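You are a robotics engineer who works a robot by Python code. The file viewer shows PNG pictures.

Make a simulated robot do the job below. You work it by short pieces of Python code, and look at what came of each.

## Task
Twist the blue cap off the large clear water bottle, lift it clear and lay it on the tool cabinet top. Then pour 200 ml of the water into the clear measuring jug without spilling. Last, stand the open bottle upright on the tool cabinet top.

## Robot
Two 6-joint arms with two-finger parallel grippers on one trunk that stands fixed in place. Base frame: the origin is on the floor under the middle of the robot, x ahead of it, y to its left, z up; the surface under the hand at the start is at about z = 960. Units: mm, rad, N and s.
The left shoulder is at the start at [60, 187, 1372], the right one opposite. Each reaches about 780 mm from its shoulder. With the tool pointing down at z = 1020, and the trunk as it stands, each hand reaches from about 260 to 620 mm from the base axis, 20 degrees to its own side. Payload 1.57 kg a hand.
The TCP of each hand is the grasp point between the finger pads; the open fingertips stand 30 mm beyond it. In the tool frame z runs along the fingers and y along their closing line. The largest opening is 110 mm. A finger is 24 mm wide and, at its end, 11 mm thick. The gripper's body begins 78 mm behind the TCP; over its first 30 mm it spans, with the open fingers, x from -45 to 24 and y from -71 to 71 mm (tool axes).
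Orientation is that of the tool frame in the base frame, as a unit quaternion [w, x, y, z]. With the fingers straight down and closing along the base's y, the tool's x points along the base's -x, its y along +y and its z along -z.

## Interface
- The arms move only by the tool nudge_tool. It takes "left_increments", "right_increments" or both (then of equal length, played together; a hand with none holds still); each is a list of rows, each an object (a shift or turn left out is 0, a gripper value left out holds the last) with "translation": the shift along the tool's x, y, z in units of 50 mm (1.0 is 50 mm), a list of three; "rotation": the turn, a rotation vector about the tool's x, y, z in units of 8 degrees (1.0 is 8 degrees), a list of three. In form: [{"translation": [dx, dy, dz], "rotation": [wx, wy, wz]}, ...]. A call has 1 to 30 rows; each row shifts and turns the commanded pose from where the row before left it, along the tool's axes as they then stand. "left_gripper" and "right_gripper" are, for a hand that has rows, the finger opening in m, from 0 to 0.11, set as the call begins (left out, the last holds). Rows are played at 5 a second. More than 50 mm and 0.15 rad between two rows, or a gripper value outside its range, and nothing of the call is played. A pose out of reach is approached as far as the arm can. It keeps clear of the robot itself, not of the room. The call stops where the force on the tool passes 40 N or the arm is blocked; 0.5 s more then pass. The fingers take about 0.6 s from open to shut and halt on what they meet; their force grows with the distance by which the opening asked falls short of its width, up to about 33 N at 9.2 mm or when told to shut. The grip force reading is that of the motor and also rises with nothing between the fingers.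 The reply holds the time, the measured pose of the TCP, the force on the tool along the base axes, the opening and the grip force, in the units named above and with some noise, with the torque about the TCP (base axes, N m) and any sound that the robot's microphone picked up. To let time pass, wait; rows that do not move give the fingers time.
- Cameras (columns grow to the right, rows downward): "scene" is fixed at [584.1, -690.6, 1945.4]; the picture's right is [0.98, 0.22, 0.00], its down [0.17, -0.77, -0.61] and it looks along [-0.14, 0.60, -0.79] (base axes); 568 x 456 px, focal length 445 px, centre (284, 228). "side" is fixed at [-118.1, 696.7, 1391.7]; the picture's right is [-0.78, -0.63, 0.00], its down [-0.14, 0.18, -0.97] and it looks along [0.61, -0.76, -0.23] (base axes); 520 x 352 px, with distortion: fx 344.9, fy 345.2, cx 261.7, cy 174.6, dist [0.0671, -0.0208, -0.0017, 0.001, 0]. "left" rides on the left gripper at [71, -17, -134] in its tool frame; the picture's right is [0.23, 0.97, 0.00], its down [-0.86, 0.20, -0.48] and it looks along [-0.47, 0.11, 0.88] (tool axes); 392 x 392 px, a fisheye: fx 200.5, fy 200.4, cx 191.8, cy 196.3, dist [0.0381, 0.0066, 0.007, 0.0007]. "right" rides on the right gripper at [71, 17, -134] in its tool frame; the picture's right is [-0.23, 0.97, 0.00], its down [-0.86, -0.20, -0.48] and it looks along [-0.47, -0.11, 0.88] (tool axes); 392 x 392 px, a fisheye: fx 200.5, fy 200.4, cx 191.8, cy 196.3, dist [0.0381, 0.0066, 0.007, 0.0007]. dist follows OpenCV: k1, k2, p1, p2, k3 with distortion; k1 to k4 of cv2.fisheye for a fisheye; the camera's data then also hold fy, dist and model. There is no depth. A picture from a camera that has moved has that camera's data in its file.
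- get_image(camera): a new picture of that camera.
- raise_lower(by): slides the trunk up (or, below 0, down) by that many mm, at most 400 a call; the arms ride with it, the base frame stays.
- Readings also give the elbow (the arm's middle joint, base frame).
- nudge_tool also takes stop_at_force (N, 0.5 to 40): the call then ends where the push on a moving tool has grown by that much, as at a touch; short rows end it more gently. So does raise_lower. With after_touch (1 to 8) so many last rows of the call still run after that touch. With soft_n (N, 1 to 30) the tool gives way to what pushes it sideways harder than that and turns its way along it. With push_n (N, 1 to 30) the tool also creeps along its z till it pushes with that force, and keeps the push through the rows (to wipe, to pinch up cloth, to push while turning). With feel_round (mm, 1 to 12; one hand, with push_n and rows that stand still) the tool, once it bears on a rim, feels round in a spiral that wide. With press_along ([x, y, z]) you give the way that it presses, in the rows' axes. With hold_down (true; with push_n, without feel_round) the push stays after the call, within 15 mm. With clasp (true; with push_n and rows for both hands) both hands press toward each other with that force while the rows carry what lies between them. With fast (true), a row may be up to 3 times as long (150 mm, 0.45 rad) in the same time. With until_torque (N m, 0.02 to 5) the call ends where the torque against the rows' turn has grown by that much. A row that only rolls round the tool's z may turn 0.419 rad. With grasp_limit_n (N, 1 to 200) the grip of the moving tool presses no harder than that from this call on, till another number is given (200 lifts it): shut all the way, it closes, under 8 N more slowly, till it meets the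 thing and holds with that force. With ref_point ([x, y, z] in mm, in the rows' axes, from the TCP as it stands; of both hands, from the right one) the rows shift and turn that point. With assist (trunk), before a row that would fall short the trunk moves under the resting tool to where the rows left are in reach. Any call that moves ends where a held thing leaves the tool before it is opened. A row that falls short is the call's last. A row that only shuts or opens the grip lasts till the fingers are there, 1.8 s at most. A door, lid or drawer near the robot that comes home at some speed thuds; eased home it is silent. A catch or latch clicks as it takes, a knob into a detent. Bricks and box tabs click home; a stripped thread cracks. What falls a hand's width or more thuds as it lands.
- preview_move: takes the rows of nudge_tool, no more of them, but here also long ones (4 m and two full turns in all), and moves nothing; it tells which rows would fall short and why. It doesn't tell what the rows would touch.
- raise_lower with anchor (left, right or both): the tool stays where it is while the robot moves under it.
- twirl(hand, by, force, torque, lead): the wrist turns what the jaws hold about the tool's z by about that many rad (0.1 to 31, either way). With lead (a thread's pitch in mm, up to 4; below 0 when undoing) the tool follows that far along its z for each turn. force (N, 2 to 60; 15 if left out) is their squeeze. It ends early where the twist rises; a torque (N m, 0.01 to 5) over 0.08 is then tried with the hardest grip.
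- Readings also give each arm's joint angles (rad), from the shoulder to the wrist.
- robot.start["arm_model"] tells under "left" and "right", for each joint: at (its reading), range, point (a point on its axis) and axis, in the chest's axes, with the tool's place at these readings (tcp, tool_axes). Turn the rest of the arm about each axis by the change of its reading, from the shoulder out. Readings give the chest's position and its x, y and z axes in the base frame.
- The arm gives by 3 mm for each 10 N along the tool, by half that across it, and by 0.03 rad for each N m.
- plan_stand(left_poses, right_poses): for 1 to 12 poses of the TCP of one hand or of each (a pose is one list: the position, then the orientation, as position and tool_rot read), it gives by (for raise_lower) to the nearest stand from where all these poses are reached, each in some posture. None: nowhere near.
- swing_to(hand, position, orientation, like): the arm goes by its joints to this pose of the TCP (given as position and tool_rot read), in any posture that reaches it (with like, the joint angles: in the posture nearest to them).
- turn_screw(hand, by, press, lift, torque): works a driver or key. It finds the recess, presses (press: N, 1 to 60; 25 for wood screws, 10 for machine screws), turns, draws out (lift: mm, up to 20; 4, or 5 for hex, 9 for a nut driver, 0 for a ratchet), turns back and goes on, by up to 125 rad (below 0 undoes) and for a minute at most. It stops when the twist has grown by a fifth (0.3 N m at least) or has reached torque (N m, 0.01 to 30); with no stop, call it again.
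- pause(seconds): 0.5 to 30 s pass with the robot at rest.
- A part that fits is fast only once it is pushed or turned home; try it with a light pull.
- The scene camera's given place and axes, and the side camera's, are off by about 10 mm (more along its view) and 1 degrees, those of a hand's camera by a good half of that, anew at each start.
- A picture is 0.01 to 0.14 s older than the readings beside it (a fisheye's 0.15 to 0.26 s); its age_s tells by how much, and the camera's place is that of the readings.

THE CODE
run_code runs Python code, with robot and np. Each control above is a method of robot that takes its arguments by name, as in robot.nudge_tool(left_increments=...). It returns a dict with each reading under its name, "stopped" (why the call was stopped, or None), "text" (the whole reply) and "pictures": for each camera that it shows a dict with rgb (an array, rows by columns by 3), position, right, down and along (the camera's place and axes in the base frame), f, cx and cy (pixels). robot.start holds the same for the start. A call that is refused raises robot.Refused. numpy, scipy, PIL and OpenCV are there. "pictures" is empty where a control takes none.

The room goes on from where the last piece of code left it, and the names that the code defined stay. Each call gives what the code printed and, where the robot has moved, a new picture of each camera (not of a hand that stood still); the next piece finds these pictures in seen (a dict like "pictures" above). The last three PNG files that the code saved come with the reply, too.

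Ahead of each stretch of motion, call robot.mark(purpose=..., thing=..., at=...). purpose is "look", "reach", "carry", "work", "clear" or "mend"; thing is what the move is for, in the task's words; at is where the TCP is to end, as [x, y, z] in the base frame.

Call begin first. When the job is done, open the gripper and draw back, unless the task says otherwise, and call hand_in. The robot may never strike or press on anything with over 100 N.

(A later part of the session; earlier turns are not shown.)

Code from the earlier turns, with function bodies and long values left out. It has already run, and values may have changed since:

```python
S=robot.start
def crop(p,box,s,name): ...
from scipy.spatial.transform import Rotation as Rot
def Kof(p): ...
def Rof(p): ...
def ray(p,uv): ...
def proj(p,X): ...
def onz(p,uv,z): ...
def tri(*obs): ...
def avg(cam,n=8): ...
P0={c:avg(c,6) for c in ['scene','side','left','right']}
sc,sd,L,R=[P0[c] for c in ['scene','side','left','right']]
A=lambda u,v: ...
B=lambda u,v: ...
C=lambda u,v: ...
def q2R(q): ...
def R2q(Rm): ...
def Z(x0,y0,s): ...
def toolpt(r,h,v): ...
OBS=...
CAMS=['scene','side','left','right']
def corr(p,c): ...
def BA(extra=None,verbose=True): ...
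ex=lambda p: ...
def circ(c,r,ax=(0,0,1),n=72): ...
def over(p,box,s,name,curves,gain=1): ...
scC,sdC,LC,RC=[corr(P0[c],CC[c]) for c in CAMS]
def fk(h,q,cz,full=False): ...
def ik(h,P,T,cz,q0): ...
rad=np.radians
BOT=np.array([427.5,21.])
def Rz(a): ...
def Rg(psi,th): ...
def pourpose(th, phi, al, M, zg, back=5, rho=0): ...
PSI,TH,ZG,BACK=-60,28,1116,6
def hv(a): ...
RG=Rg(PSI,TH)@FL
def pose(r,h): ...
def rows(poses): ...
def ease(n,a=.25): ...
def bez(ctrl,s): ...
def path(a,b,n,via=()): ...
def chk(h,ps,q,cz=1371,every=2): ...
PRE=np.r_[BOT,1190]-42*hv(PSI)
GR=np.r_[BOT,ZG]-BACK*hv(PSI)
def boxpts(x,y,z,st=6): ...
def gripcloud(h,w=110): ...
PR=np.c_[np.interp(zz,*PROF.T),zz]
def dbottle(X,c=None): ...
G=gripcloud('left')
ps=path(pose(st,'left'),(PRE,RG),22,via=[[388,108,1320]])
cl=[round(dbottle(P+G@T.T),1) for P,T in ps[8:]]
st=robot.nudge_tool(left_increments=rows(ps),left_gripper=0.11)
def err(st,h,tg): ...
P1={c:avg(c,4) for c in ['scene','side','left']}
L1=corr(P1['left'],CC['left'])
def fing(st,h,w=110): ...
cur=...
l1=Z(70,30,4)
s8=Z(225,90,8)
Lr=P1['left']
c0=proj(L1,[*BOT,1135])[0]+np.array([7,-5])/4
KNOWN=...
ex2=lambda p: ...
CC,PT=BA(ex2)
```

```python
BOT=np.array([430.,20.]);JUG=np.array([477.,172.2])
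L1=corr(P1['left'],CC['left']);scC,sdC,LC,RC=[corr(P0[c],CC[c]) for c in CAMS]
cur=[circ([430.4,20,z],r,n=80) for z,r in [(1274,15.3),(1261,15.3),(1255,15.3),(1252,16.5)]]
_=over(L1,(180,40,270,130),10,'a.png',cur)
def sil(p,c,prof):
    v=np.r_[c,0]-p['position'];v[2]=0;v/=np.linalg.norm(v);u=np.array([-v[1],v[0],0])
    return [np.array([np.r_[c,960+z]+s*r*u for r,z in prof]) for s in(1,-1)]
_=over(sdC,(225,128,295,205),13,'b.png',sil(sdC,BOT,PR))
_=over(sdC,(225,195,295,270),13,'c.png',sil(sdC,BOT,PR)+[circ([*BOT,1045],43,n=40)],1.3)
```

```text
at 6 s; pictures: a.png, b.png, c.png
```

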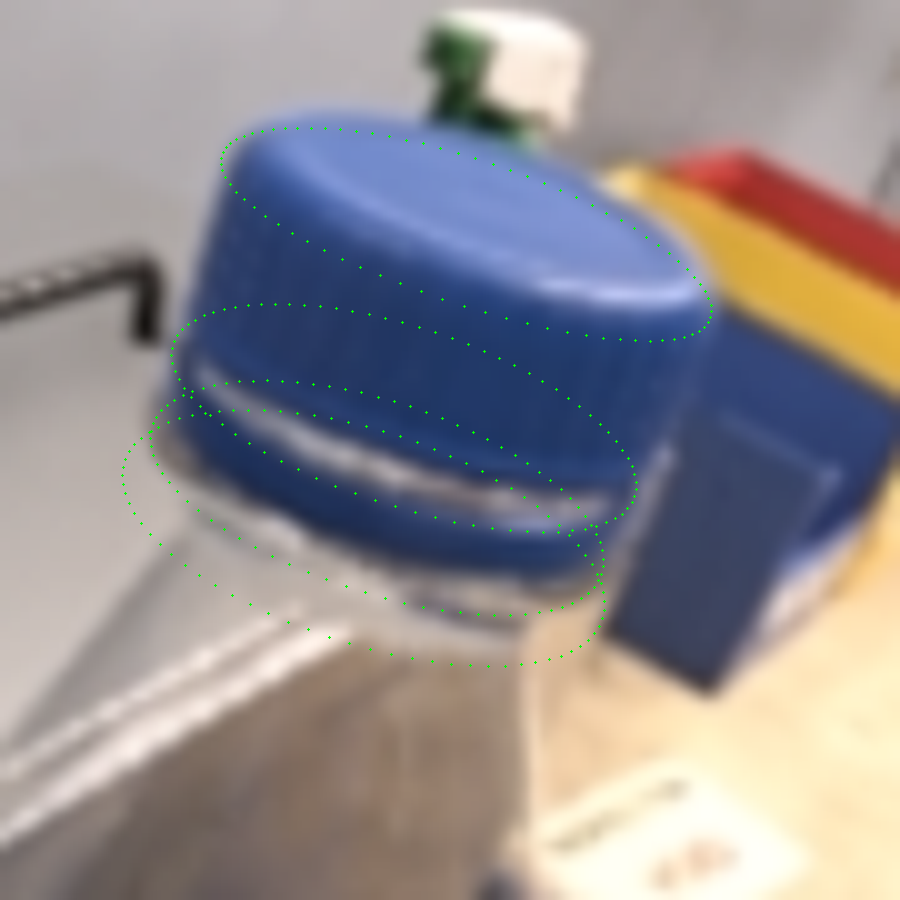

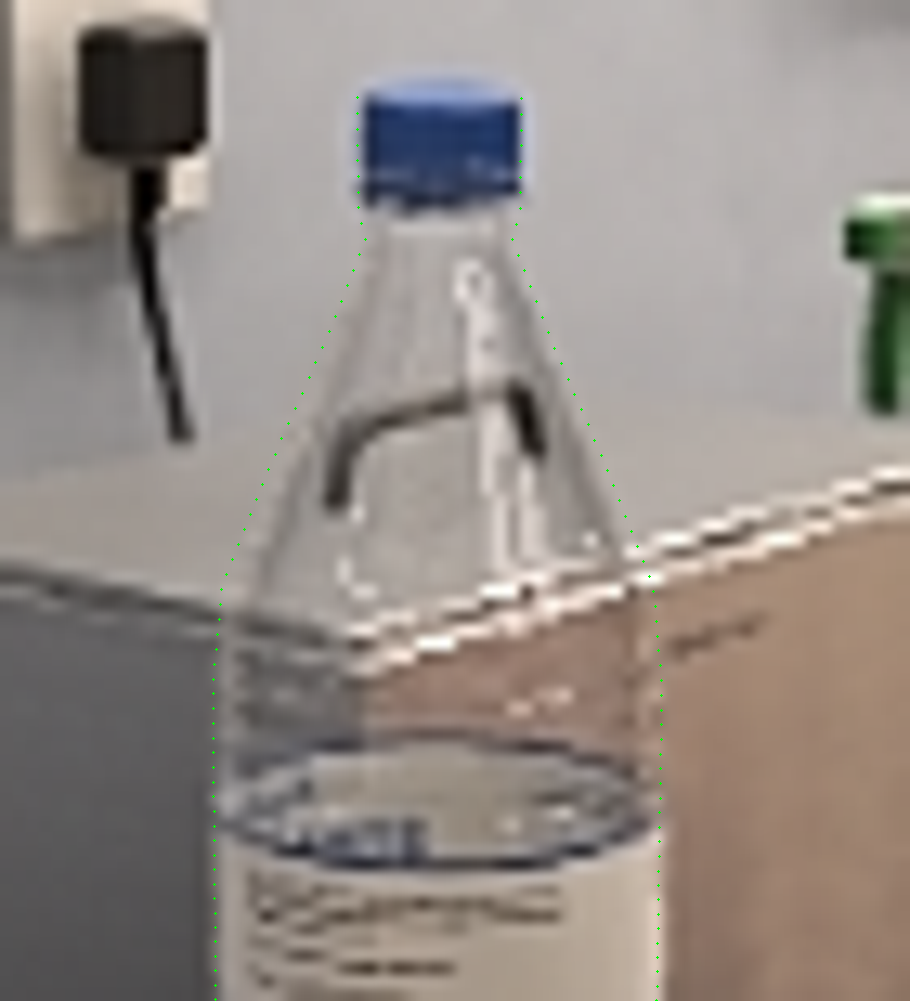

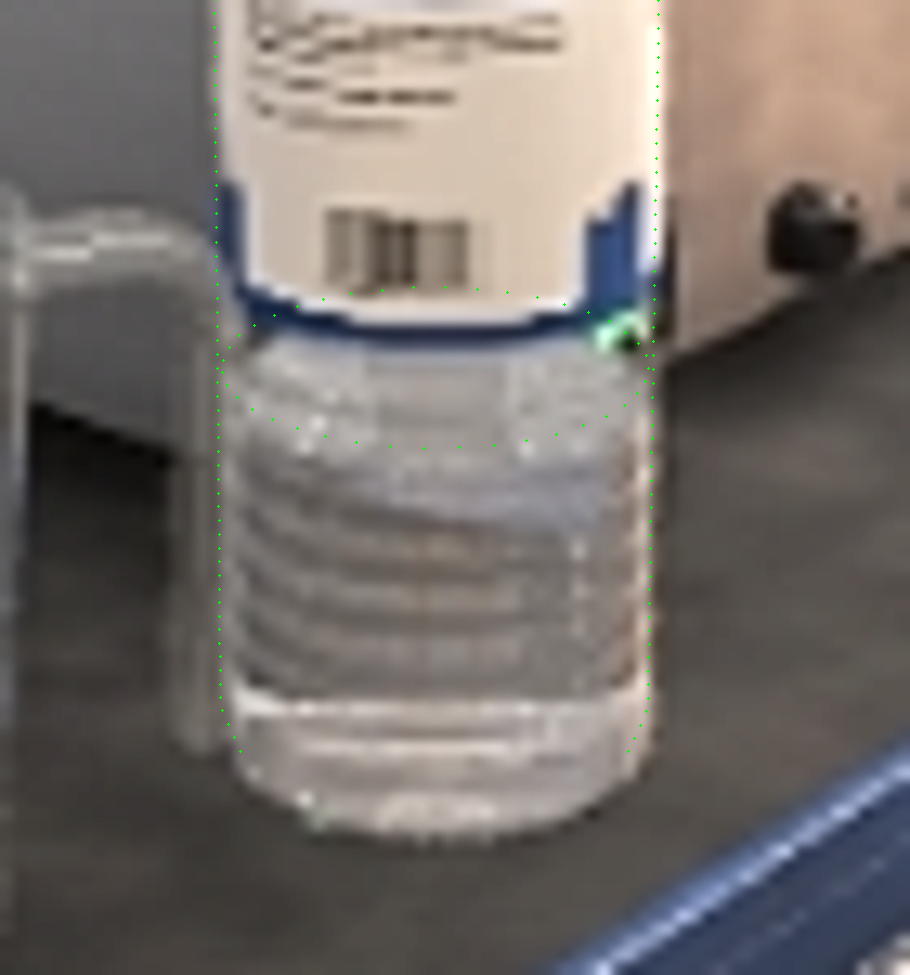

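```python
PROF=np.array([(0,36),(4,40),(12,43.5),(180,43.5),(198,42.5),(210,40),(225,35.5),(245,28),(270,18.5),(286,12.8),(294,12.5),(314,12.5)],float)
zz=np.linspace(0,314,158);PR=np.c_[np.interp(zz,*PROF.T),zz]
GR=np.r_[BOT,ZG]-BACK*hv(PSI)
RD=q2R([0,0,1,0]);HOV=np.array([430.3,20,1322])
pl=path(ps[-1],(GR,RG),12);pr=path(pose(S,'right'),(HOV,RD),12,via=[[420,8,1410]])
print(robot.preview_move(left_increments=rows(pl),right_increments=rows(pr))['text'])
robot.mark(purpose='reach',thing='large clear water bottle and its blue cap',at=[float(v) for v in GR])
st=robot.nudge_tool(left_increments=rows(pl),right_increments=rows(pr),right_gripper=0.05)
def show(st):
    print('t',st['time'],'stopped',st['stopped'],'chest',st['chest position'])
    for h in('left','right'):print(' ',h,st[h+'_position'],'F',st[h+'_force'],'M',st[h+'_ft_torque'],'w',st[h+'_grip_width'],st[h+'_finger_force'])
    ks=('time','left_','right_','trunk','chest')
    for l in st['text'].split('\n'):
        if not l.startswith(ks):print('  |',l)
show(st);print(err(st,'left',pl[-1]),err(st,'right',pr[-1]))
```

```text
every row is in reach
t 8.9 stopped None chest [2.5, 0.4, 1371.3]
  left [426.3, 25.0, 1117.8] F [0.0, -1.0, 0.0] M [0.03, 0.02, 0.02] w 110.0 0.1
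  right [430.8, 20.4, 1323.5] F [0.4, 0.8, -0.2] M [0.0, -0.01, -0.02] w 50.6 0.0
  | left joints allow a turn about the tool's z of: [2.793, -3.142]
  | right joints allow a turn about the tool's z of: [2.443, -3.491]
(array([-0.7  , -0.196,  1.8  ]), array([-0.164,  0.076, -0.043])) (array([0.5, 0.4, 1.5]), array([-0.115,  0.115,  0.115]))
at 9 s; pictures: scene, right, left, side
```

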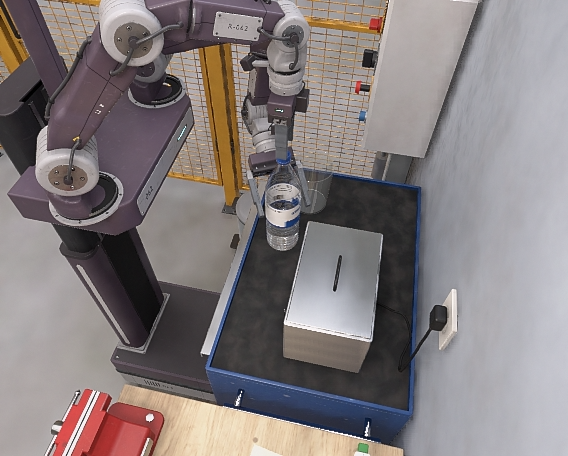

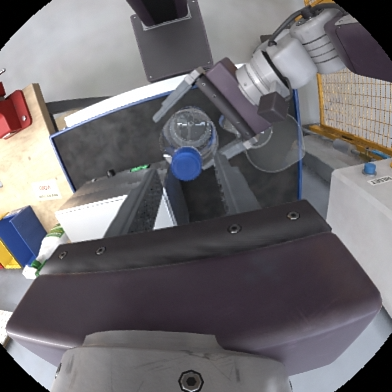

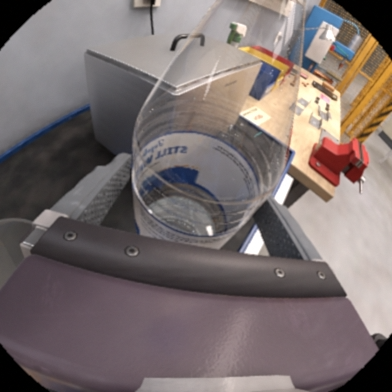

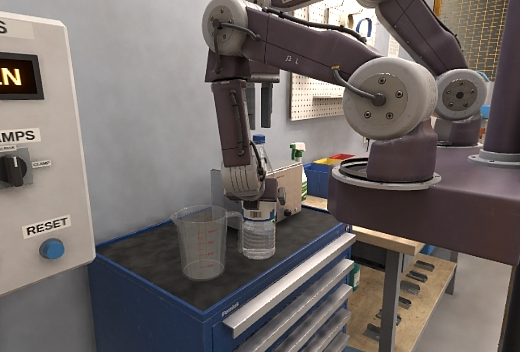

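```python
st=robot.pause(seconds=2);show(st);F0=np.array(st['left_force']);print(st['text'])
P2={c:avg(c,4) for c in CAMS};st2=st
cur=[circ([*BOT,z],r,n=60) for z,r in [(1275,15),(1135,44)]]+fing(st,'left')+fing(st,'right',50.6)
_=over(corr(P2['right'],CC['right']),(130,60,310,220),6,'a.png',cur+[circ([*JUG,1103],60)])
_=over(corr(P2['scene'],CC['scene']),(230,115,340,235),8,'b.png',cur)
_=over(corr(P2['side'],CC['side']),(230,95,300,165),12,'c.png',cur)
```

```text
t 10.9 stopped None chest [2.4, 0.4, 1371.3]
  left [426.2, 25.0, 1117.8] F [0.4, 0.3, 0.7] M [-0.01, -0.01, -0.02] w 110.0 0.1
  right [429.7, 22.3, 1324.6] F [-0.1, -0.6, 0.3] M [-0.02, 0.04, -0.01] w 50.6 0.0
time: 10.9
left_position: [426.2, 25.0, 1117.8]
left_tool_rot: [0.259, 0.742, -0.428, 0.446]
left_force: [0.4, 0.3, 0.7]
left_mean force: [0.03, 0.1, -0.18]
left_ft_torque: [-0.01, -0.01, -0.02]
left_grip_width: 110.0
left_finger_force: 0.1
left_joint angles: [0.087, 1.049, 0.0, 2.246, 2.073, 1.152, -0.15]
left_elbow: [323.2, 208.3, 1483.2]
right_position: [429.7, 22.3, 1324.6]
right_tool_rot: [-0.001, -0.001, 1.0, 0.0]
right_force: [-0.1, -0.6, 0.3]
right_mean force: [-0.04, -0.12, -0.2]
right_ft_torque: [-0.02, 0.04, -0.01]
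right_grip_width: 50.6
right_finger_force: 0.0
right_joint angles: [-0.513, 0.527, 0.0, 1.316, 0.0, 1.302, 0.513]
right_elbow: [207.1, -103.6, 1601.7]
trunk travel left (down, up): [-900.0, 90.0]
chest position: [2.4, 0.4, 1371.3]
chest axes: [[1.0, 0.0, -0.0015], [0.0, 1.0, -0.0006], [0.0015, 0.0006, 1.0]]
at 11 s; pictures: scene, side, a.png, b.png, c.png
```

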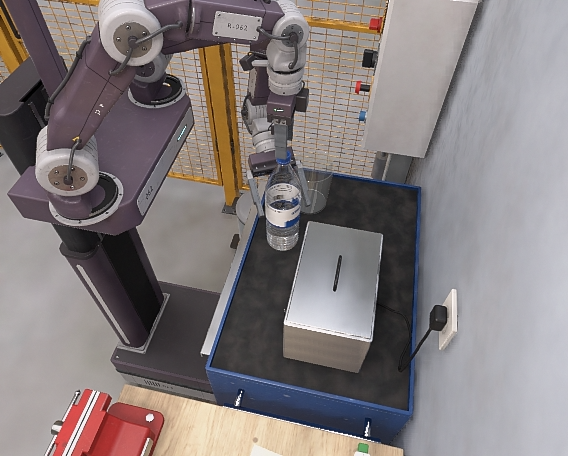

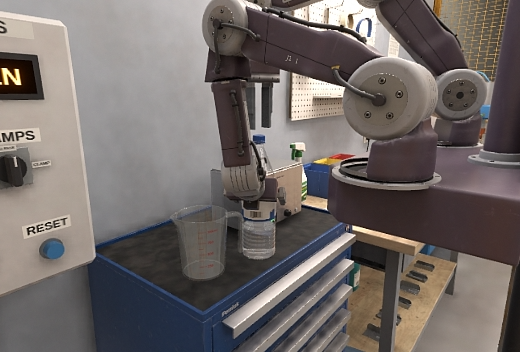

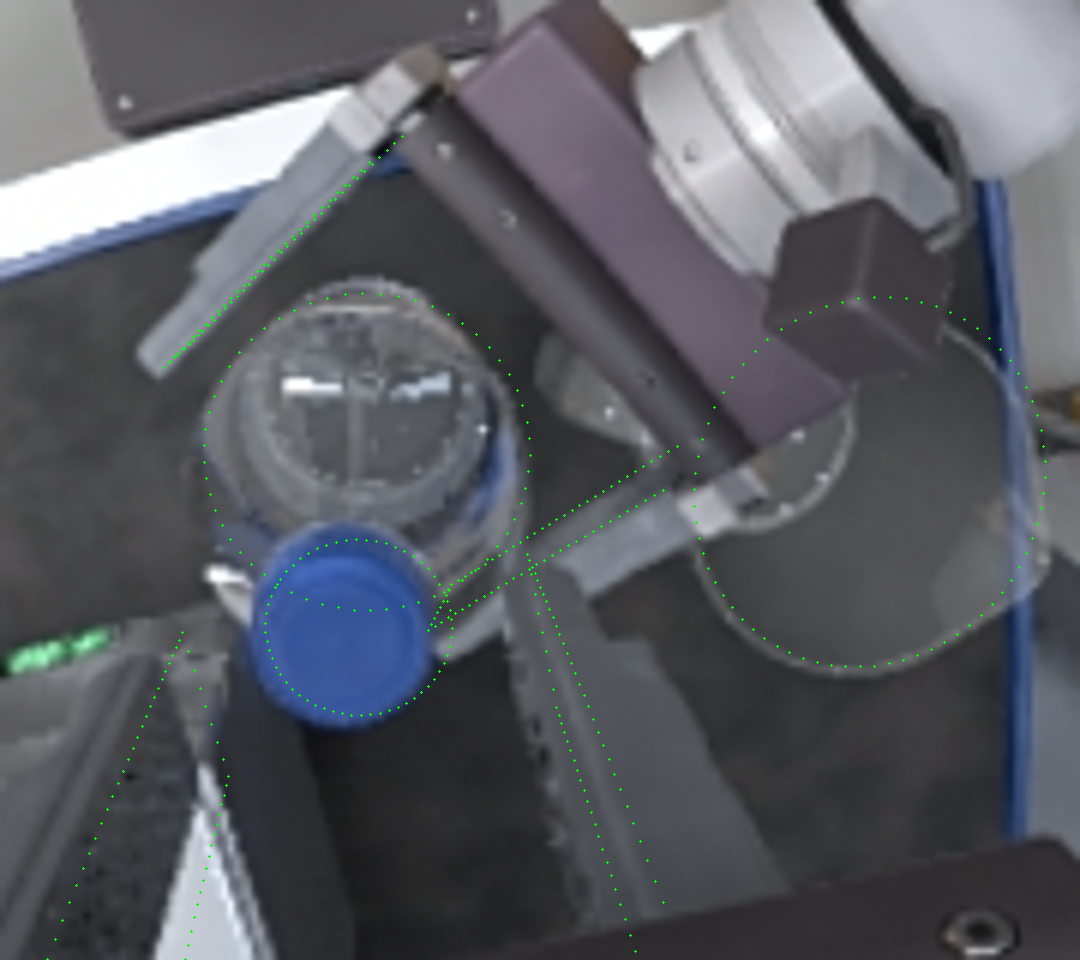

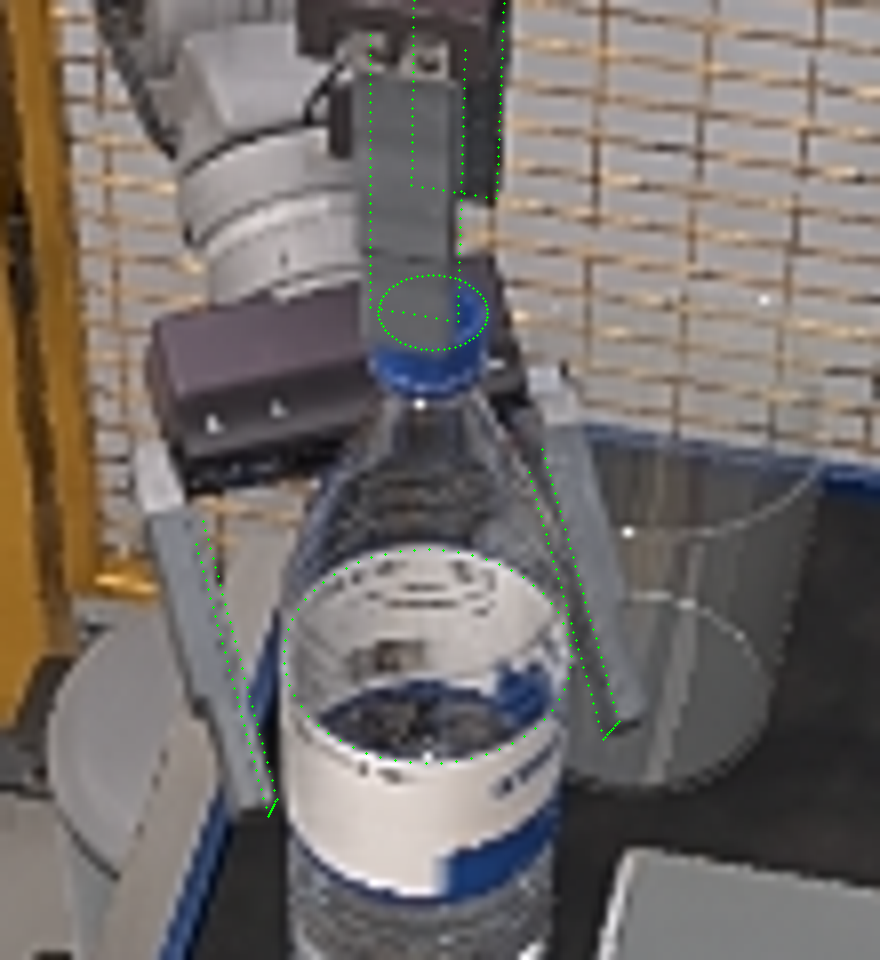

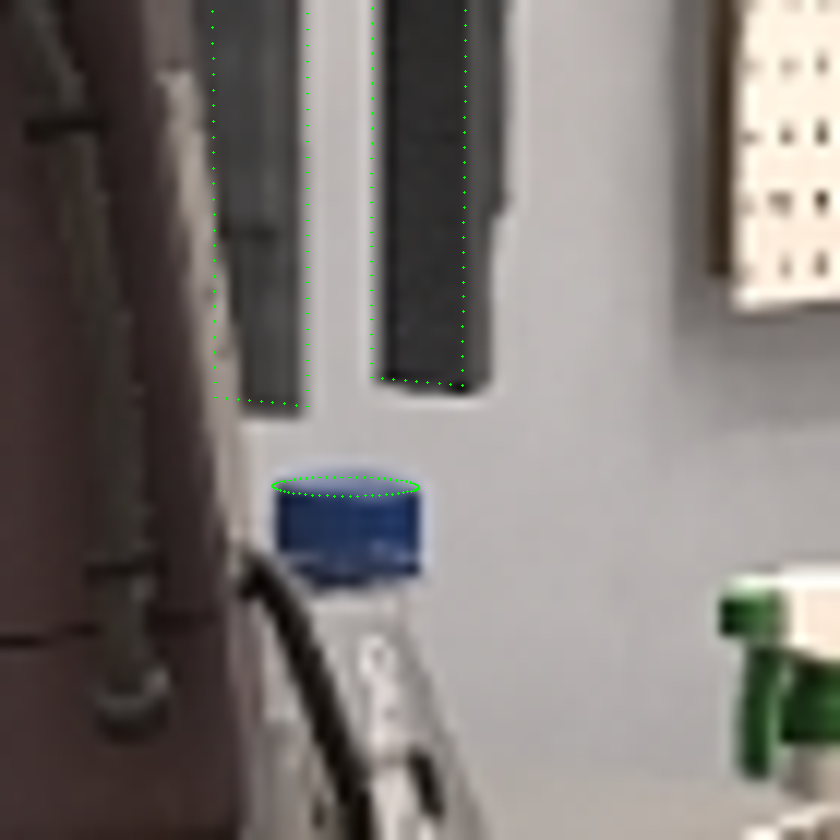

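```python
F0=np.array(st['left_mean force'])
robot.mark(purpose='reach',thing='large clear water bottle',at=[float(v) for v in GR])
st=robot.nudge_tool(left_increments=[{}]*4,left_gripper=0.0,grasp_limit_n=30)
show(st);print(st.get('left_mean force'),err(st,'left',pl[-1]))
P3={c:avg(c,4) for c in CAMS};st3=st
cur=[circ([*BOT,z],r,n=60) for z,r in [(1275,15),(1135,44)]]+fing(st,'right',50.6)
_=over(corr(P3['right'],CC['right']),(130,60,310,220),6,'a.png',cur+[circ([*JUG,1103],60)])
_=over(corr(P3['side'],CC['side']),(230,95,300,165),12,'c.png',cur)
```

```text
t 12.1 stopped None chest [2.5, 0.2, 1371.3]
  left [426.7, 24.8, 1118.1] F [1.5, -1.0, 2.4] M [0.02, -0.03, -0.04] w 87.3 33.3
  right [429.7, 22.1, 1324.6] F [-0.6, -0.6, -1.4] M [0.03, -0.03, 0.01] w 50.6 0.1
  | left joints allow a turn about the tool's z of: [2.793, -3.142]
[0.83, -0.17, 1.81] (array([-0.3  , -0.396,  2.1  ]), array([-0.2  ,  0.21 , -0.124]))
at 12 s; pictures: scene, left, side, a.png, c.png
```

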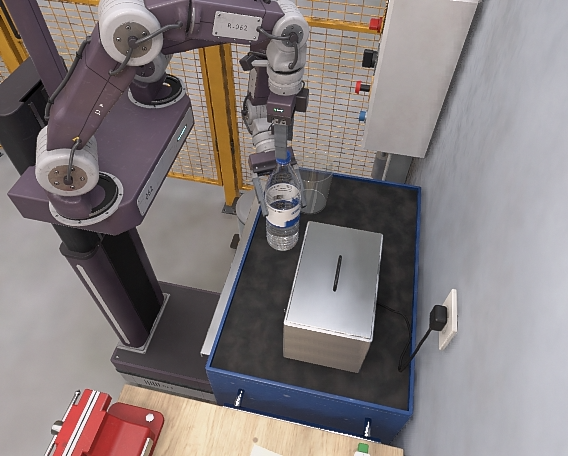

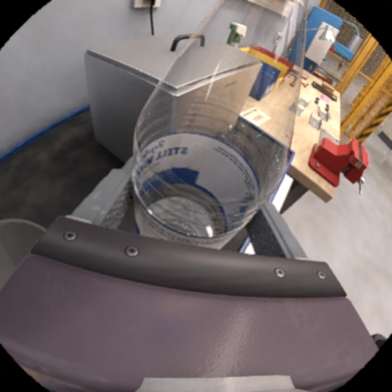

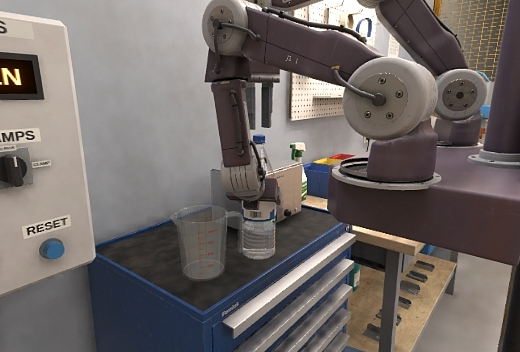

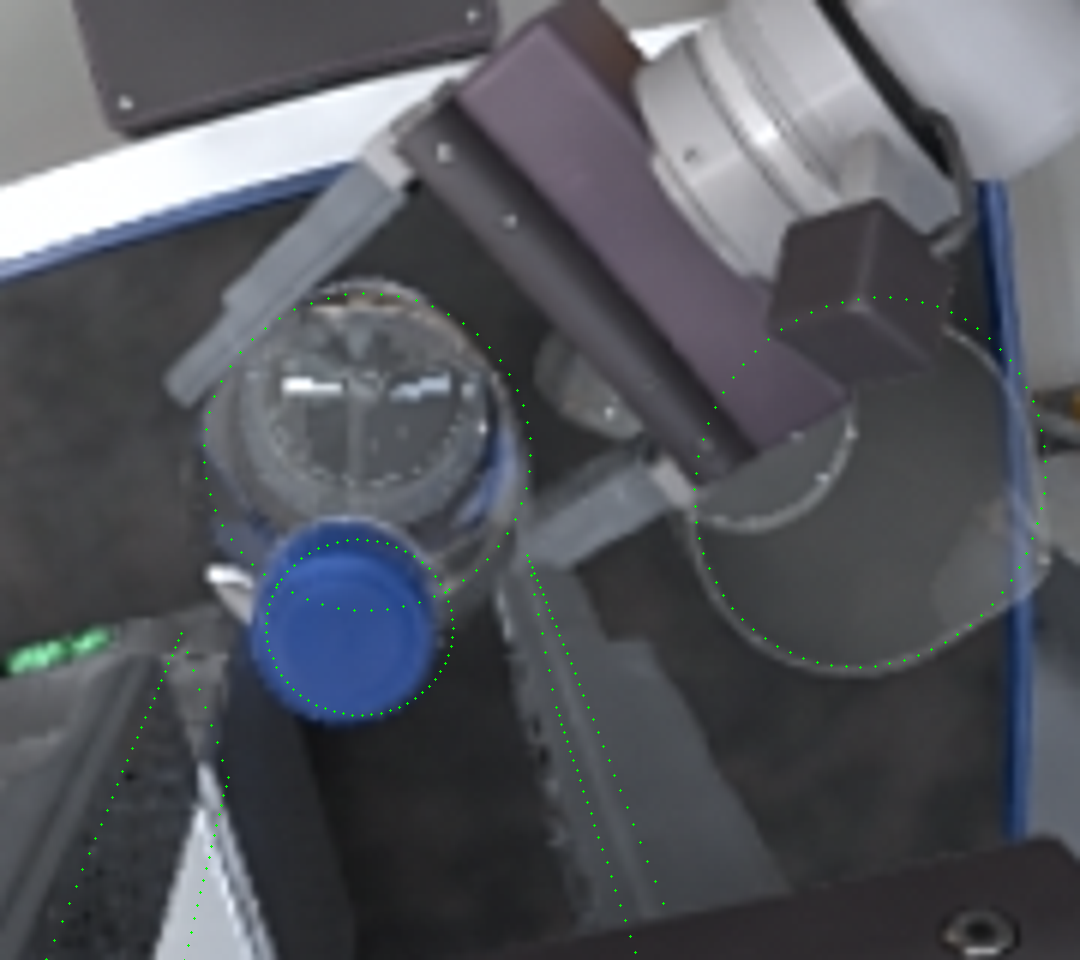

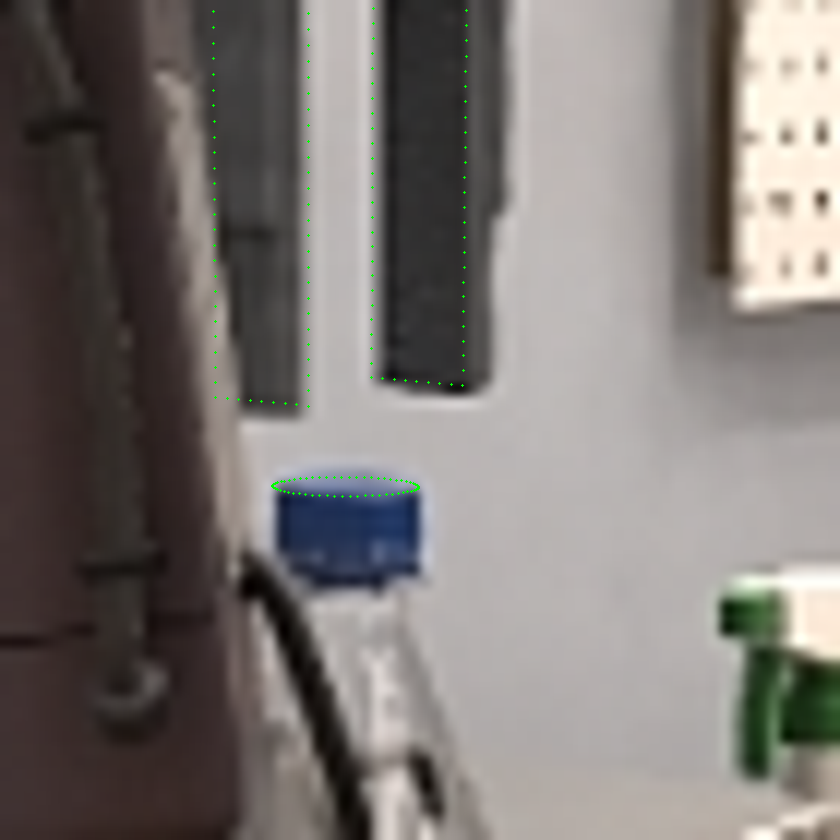

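```python
CAPG=np.array([429.2,20.3,1295.3])
robot.mark(purpose='reach',thing='blue cap',at=[float(v) for v in CAPG])
a=(np.array([430,21,1323.5]),RD)
st=robot.nudge_tool(right_increments=rows(path(a,(CAPG,RD),5)))
show(st);print(err(st,'right',(CAPG,RD)))
P3={c:avg(c,4) for c in CAMS};st3=st
cur=[circ([*BOT,z],r,n=60) for z,r in [(1275,15),(1263,15)]]+fing(st,'right',50.6)
_=over(corr(P3['right'],CC['right']),(140,130,240,220),10,'a.png',cur)
_=over(corr(P3['side'],CC['side']),(235,110,285,160),18,'c.png',cur)
```

```text
t 13.4 stopped None chest [2.6, 0.2, 1371.3]
  left [426.7, 24.8, 1118.1] F [1.3, 0.2, 2.9] M [0.04, -0.01, -0.03] w 87.3 32.8
  right [430.0, 19.8, 1293.6] F [0.1, 1.4, 0.3] M [0.02, -0.02, 0.0] w 50.6 0.1
  | right joints allow a turn about the tool's z of: [2.443, -3.491]
(array([ 0.8, -0.5, -1.7]), array([0.   , 0.115, 0.115]))
at 13 s; pictures: scene, right, side, a.png, c.png
```

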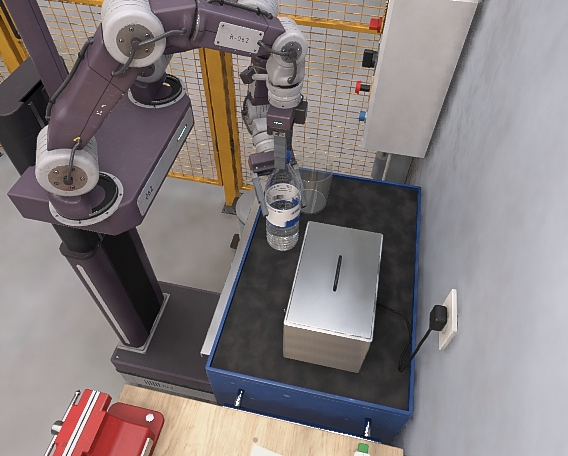

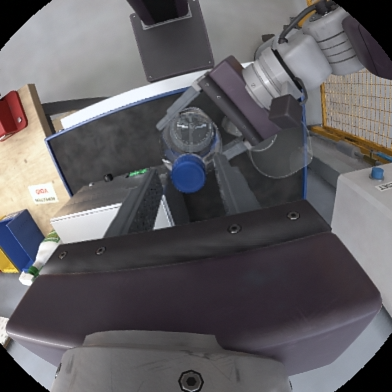

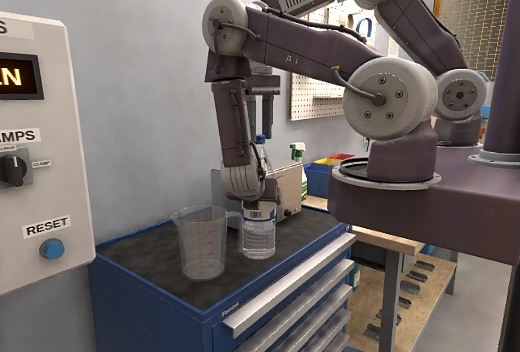

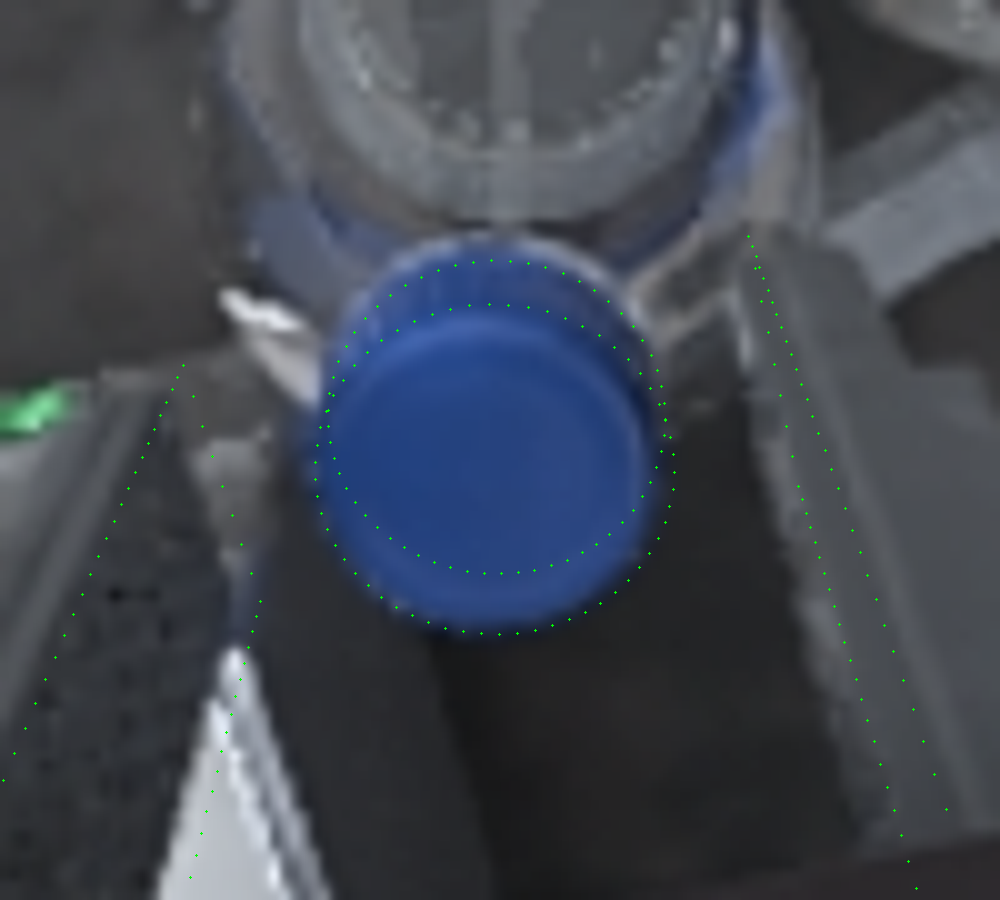

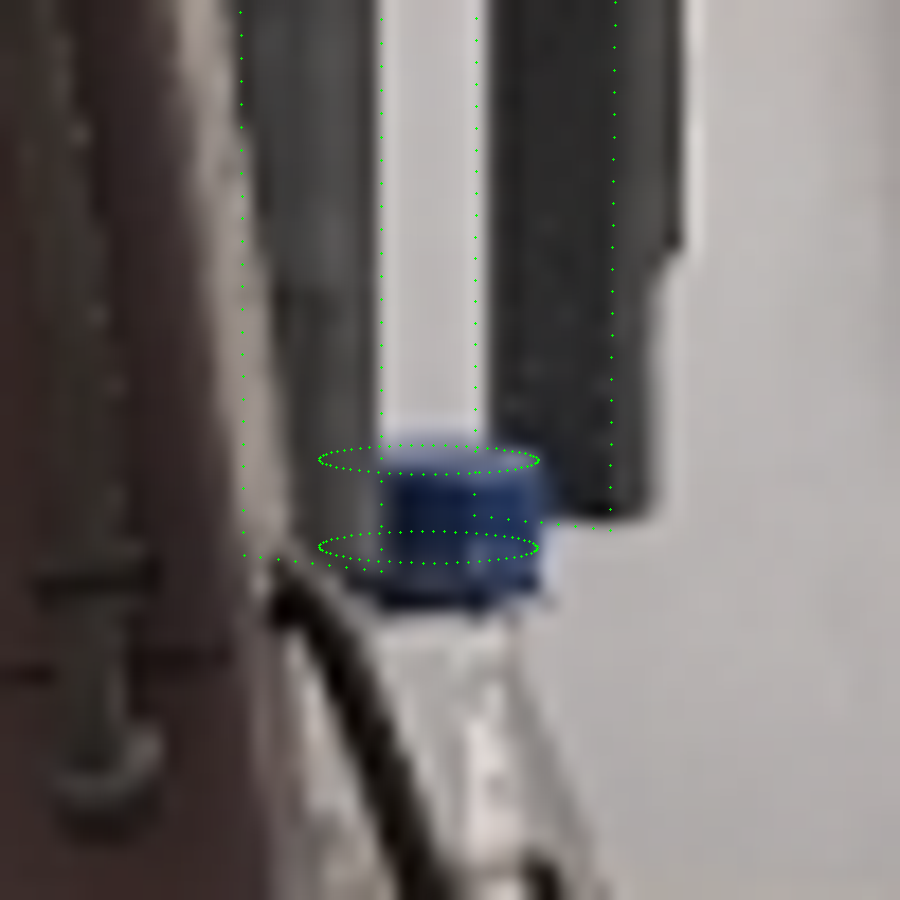

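```python
robot.mark(purpose='work',thing='blue cap',at=[430,20,1298])
st=robot.twirl(hand='right',by=-12,force=33,torque=2.0,lead=-2.7)
print(st['text'])
```

```text
time: 26.8
left_position: [426.5, 25.2, 1118.0]
left_tool_rot: [0.26, 0.742, -0.426, 0.447]
left_force: [1.2, -0.5, 3.3]
left_ft_torque: [-0.06, 0.05, 0.02]
left_grip_width: 87.3
left_finger_force: 33.4
left_joint angles: [0.089, 1.049, 0.0, 2.244, 2.072, 1.154, -0.147]
left_elbow: [323.6, 212.2, 1482.7]
right_position: [429.4, 20.2, 1302.2]
right_tool_rot: [-0.001, 1.0, -0.001, 0.001]
right_force: [0.5, -0.4, 0.3]
right_ft_torque: [0.03, -0.01, -0.02]
right_grip_width: 30.7
right_finger_force: 33.1
right_joint angles: [-0.511, 0.531, 0.0, 1.389, 0.002, 1.218, -2.63]
right_elbow: [212.5, -104.8, 1602.7]
trunk travel left (down, up): [-900.0, 90.0]
chest position: [2.2, 0.3, 1371.3]
chest axes: [[1.0, 0.0, -0.0013], [0.0, 1.0, -0.0005], [0.0013, 0.0005, 1.0]]
fingers rolled: -6.283
strokes: 3
stopped: it has come off its thread and is still held
at 27 s; pictures: scene, right, side
```

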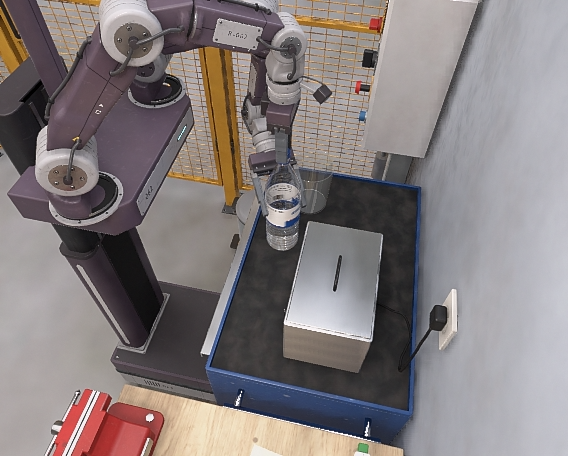

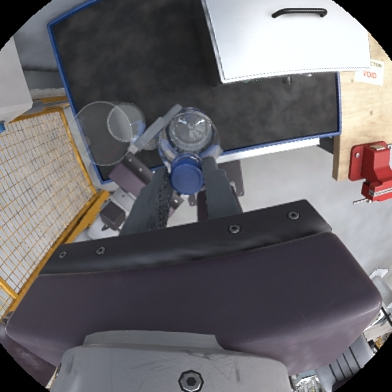

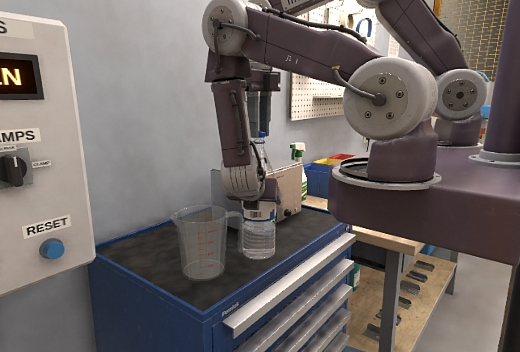

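```python
CAPD=np.array([405,-190,1004.])
robot.mark(purpose='carry',thing='blue cap',at=[405,-190,991])
st=robot.nudge_tool(right_increments=[{'translation':[0,0,-.1]}]*4,stop_at_force=5)
show(st)
P4={c:avg(c,4) for c in ['side','scene']}
cur=[circ([*BOT,z],r,n=30) for z,r in [(1274,12.5),(1258,16)]]+fing(st,'right',30.7)
_=over(corr(P4['side'],CC['side']),(235,110,285,160),18,'c.png',cur)
```

```text
t 28.0 stopped None chest [2.2, 0.3, 1371.3]
  left [426.5, 25.2, 1118.0] F [0.4, -1.1, 3.2] M [-0.05, 0.02, -0.01] w 87.3 32.8
  right [430.4, 20.1, 1322.3] F [-0.2, 0.6, -0.1] M [-0.01, 0.01, 0.0] w 30.7 32.7
  | right joints allow a turn about the tool's z of: [5.585, -0.349]
at 28 s; pictures: scene, right, side, c.png
```

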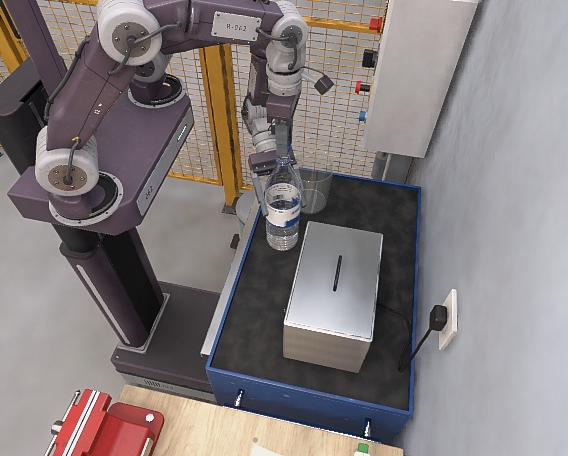

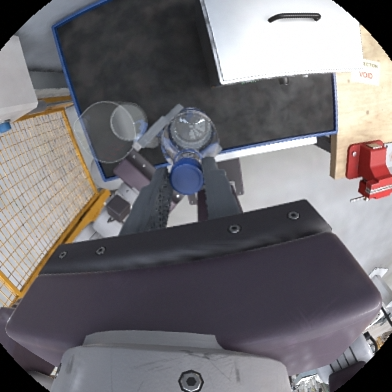

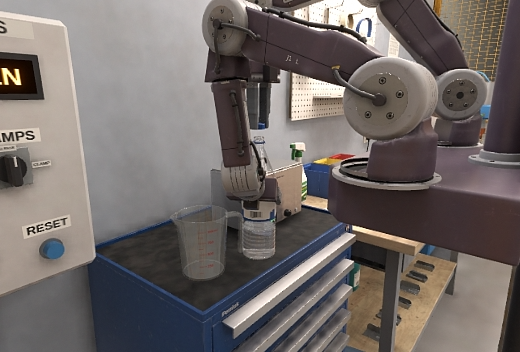

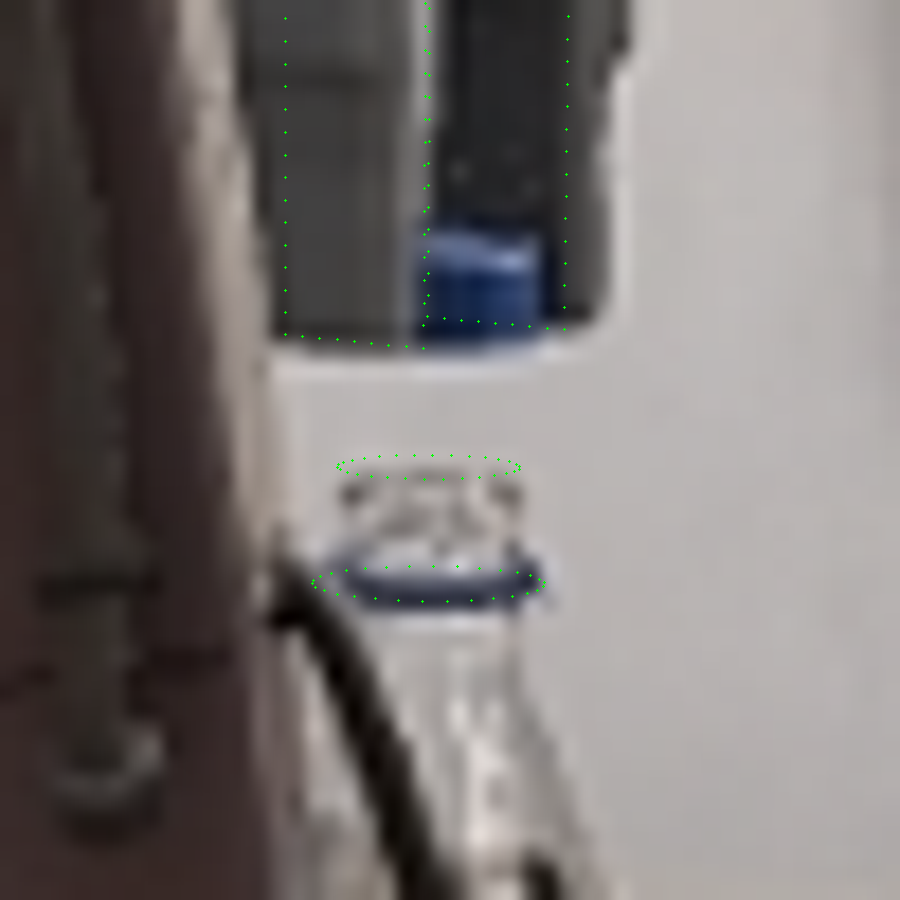

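```python
a=pose(st,'right');RC2=Rz(-100)@q2R([0,1,0,0])
CAPD=np.array([402,-190,1002.])
pr=path(a,(CAPD,RC2),20,via=[[410,-170,1340],[402,-190,1230]])
GRt=gripcloud('right',31)
def dbox(X):
    lo=np.array([490,-312,960]);hi=np.array([677,-45,1142]);return np.linalg.norm(np.maximum(np.maximum(lo-X,X-hi),0),axis=1).min()
print([(round(dbottle(P+GRt@T.T)),round(dbox(P+GRt@T.T))) for P,T in pr])
chk('right',pr,st['right_joint angles'],every=5)
pv=robot.preview_move(right_increments=rows(pr))['text'];print(pv)
assert 'every row' in pv and min(dbox(P+GRt@T.T) for P,T in pr)>10
st=robot.nudge_tool(right_increments=rows(pr));show(st)
assert st['stopped'] is None
st=robot.nudge_tool(right_increments=[{'translation':[0,0,.04]}]*9,stop_at_force=2.5);show(st)
```

```text
[(18, 162), (19, 162), (19, 161), (20, 161), (25, 162), (45, 157), (67, 151), (87, 142), (102, 130), (113, 115), (115, 98), (120, 80), (125, 64), (126, 57), (121, 51), (117, 44), (119, 17), (121, 14), (121, 13), (121, 13), (121, 13)]
0 [ 430.   20. 1322.] [-0.51  0.53  1.32  0.    1.29 -2.63] 0.37 wrist [ 430.   20. 1565.]
5 [ 421.  -61. 1321.] [-0.33  0.38  1.57  0.    1.19 -2.51] 0.49 wrist [ 421.  -62. 1564.]
10 [ 409. -156. 1254.] [-0.09  0.36  1.88  0.    0.9  -2.18] 0.67 wrist [ 408. -156. 1497.]
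15 [ 403. -188. 1106.] [ 0.    0.71  2.02 -0.    0.41 -1.69] 0.54 wrist [ 403. -188. 1349.]
20 [ 402. -190. 1002.] [ 0.01  1.04  1.92 -0.    0.18 -1.4 ] 0.65 wrist [ 402. -190. 1245.]
every row is in reach
t 32.6 stopped None chest [2.4, 0.0, 1371.3]
  left [426.3, 25.2, 1118.1] F [1.1, 1.6, 3.0] M [0.0, 0.08, -0.02] w 87.3 33.3
  right [401.8, -189.5, 1000.6] F [-0.6, -0.3, 0.2] M [0.0, -0.03, -0.01] w 30.7 32.8
  | right joints allow a turn about the tool's z of: [4.363, -1.571]
t 34.7 stopped stopped in row 8 (right hand): the force on the tool changed by as much as was asked; the commanded pose now lies on the row's line, as far along as the tool got chest [2.3, -0.5, 1371.5]
  left [426.2, 25.2, 1118.1] F [-0.2, 1.2, 0.9] M [0.04, 0.09, -0.01] w 87.3 33.6
  right [401.6, -190.2, 989.8] F [-0.2, 0.3, -0.2] M [0.0, 0.03, 0.01] w 30.7 33.3
  | right joints allow a turn about the tool's z of: [4.363, -1.571]
  | stopped in row 8 (right hand): the force on the tool changed by as much as was asked; the commanded pose now lies on the row's line, as far along as the tool got
at 35 s; pictures: scene, right, side
```

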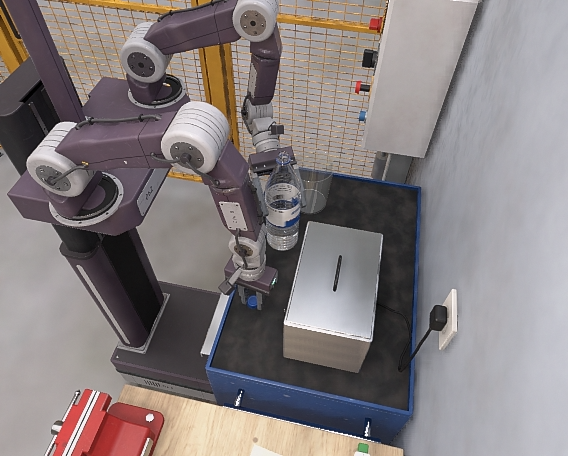

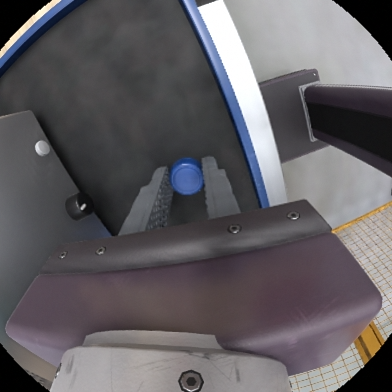

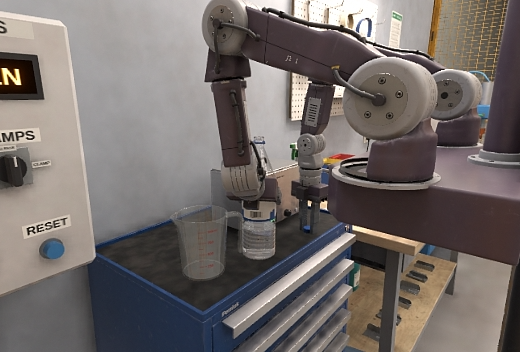

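```python
PARK=np.array([345,-290,1300.])
a=pose(st,'right');pr=path(a,(PARK,RC2),13,via=[[400,-190,1130]])
rr=[{}]*3+rows(pr)
print(robot.preview_move(right_increments=rr)['text'])
robot.mark(purpose='clear',thing='blue cap',at=[float(v) for v in PARK])
st=robot.nudge_tool(right_increments=rr,right_gripper=0.055);show(st)
# water model
zs=np.arange(2.5,313,1.);rs=np.interp(zs,*PROF.T)-.5;rs=np.where(zs>286,10.9,rs)
def vol(al,head=0):
    a=rad(al);lev=313*np.cos(a)-10.9*np.sin(a)+head
    u=((lev-zs*np.cos(a))/np.sin(a)/rs).clip(-1,1)
    ar=rs**2*(np.pi/2+np.arcsin(u)+u*np.sqrt(1-u*u));return ar.sum()/1000,(ar*zs).sum()/max(ar.sum(),1e-9)
print('full',(np.pi*rs**2).sum()/1000,'to 83',(np.pi*rs[zs<83]**2).sum()/1000)
for al in range(80,102,1):print(al,np.round(vol(al)),round(vol(al,3)[0]),round(vol(al,6)[0]))
```

```text
every row is in reach
t 39.1 stopped None chest [2.1, -0.3, 1370.5]
  left [426.4, 24.8, 1118.1] F [0.4, 0.9, -0.5] M [-0.05, 0.06, -0.01] w 87.3 33.3
  right [344.1, -291.8, 1300.0] F [1.1, 0.1, 0.4] M [0.0, -0.01, 0.01] w 54.5 0.0
  | right joints allow a turn about the tool's z of: [4.712, -1.222]
full 1382.86015151344 to 83 464.5301496451911
80 [1101.  110.] 1151 1197
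81 [1048.  109.] 1104 1156
82 [990. 109.] 1049 1106
83 [928. 109.] 989 1050
84 [862. 110.] 926 989
85 [795. 110.] 860 925
86 [727. 111.] 792 858
87 [658. 113.] 724 790
88 [589. 114.] 654 721
89 [520. 116.] 585 651
90 [453. 119.] 517 582
91 [387. 122.] 449 514
92 [324. 127.] 384 447
93 [263. 133.] 321 382
94 [207. 141.] 261 319
95 [156. 152.] 206 261
96 [112. 166.] 156 206
97 [ 80. 178.] 116 159
98 [ 57. 187.] 86 122
99 [ 39. 194.] 63 93
100 [ 27. 200.] 46 71
101 [ 17. 204.] 32 54
at 39 s; pictures: scene, right, side
```

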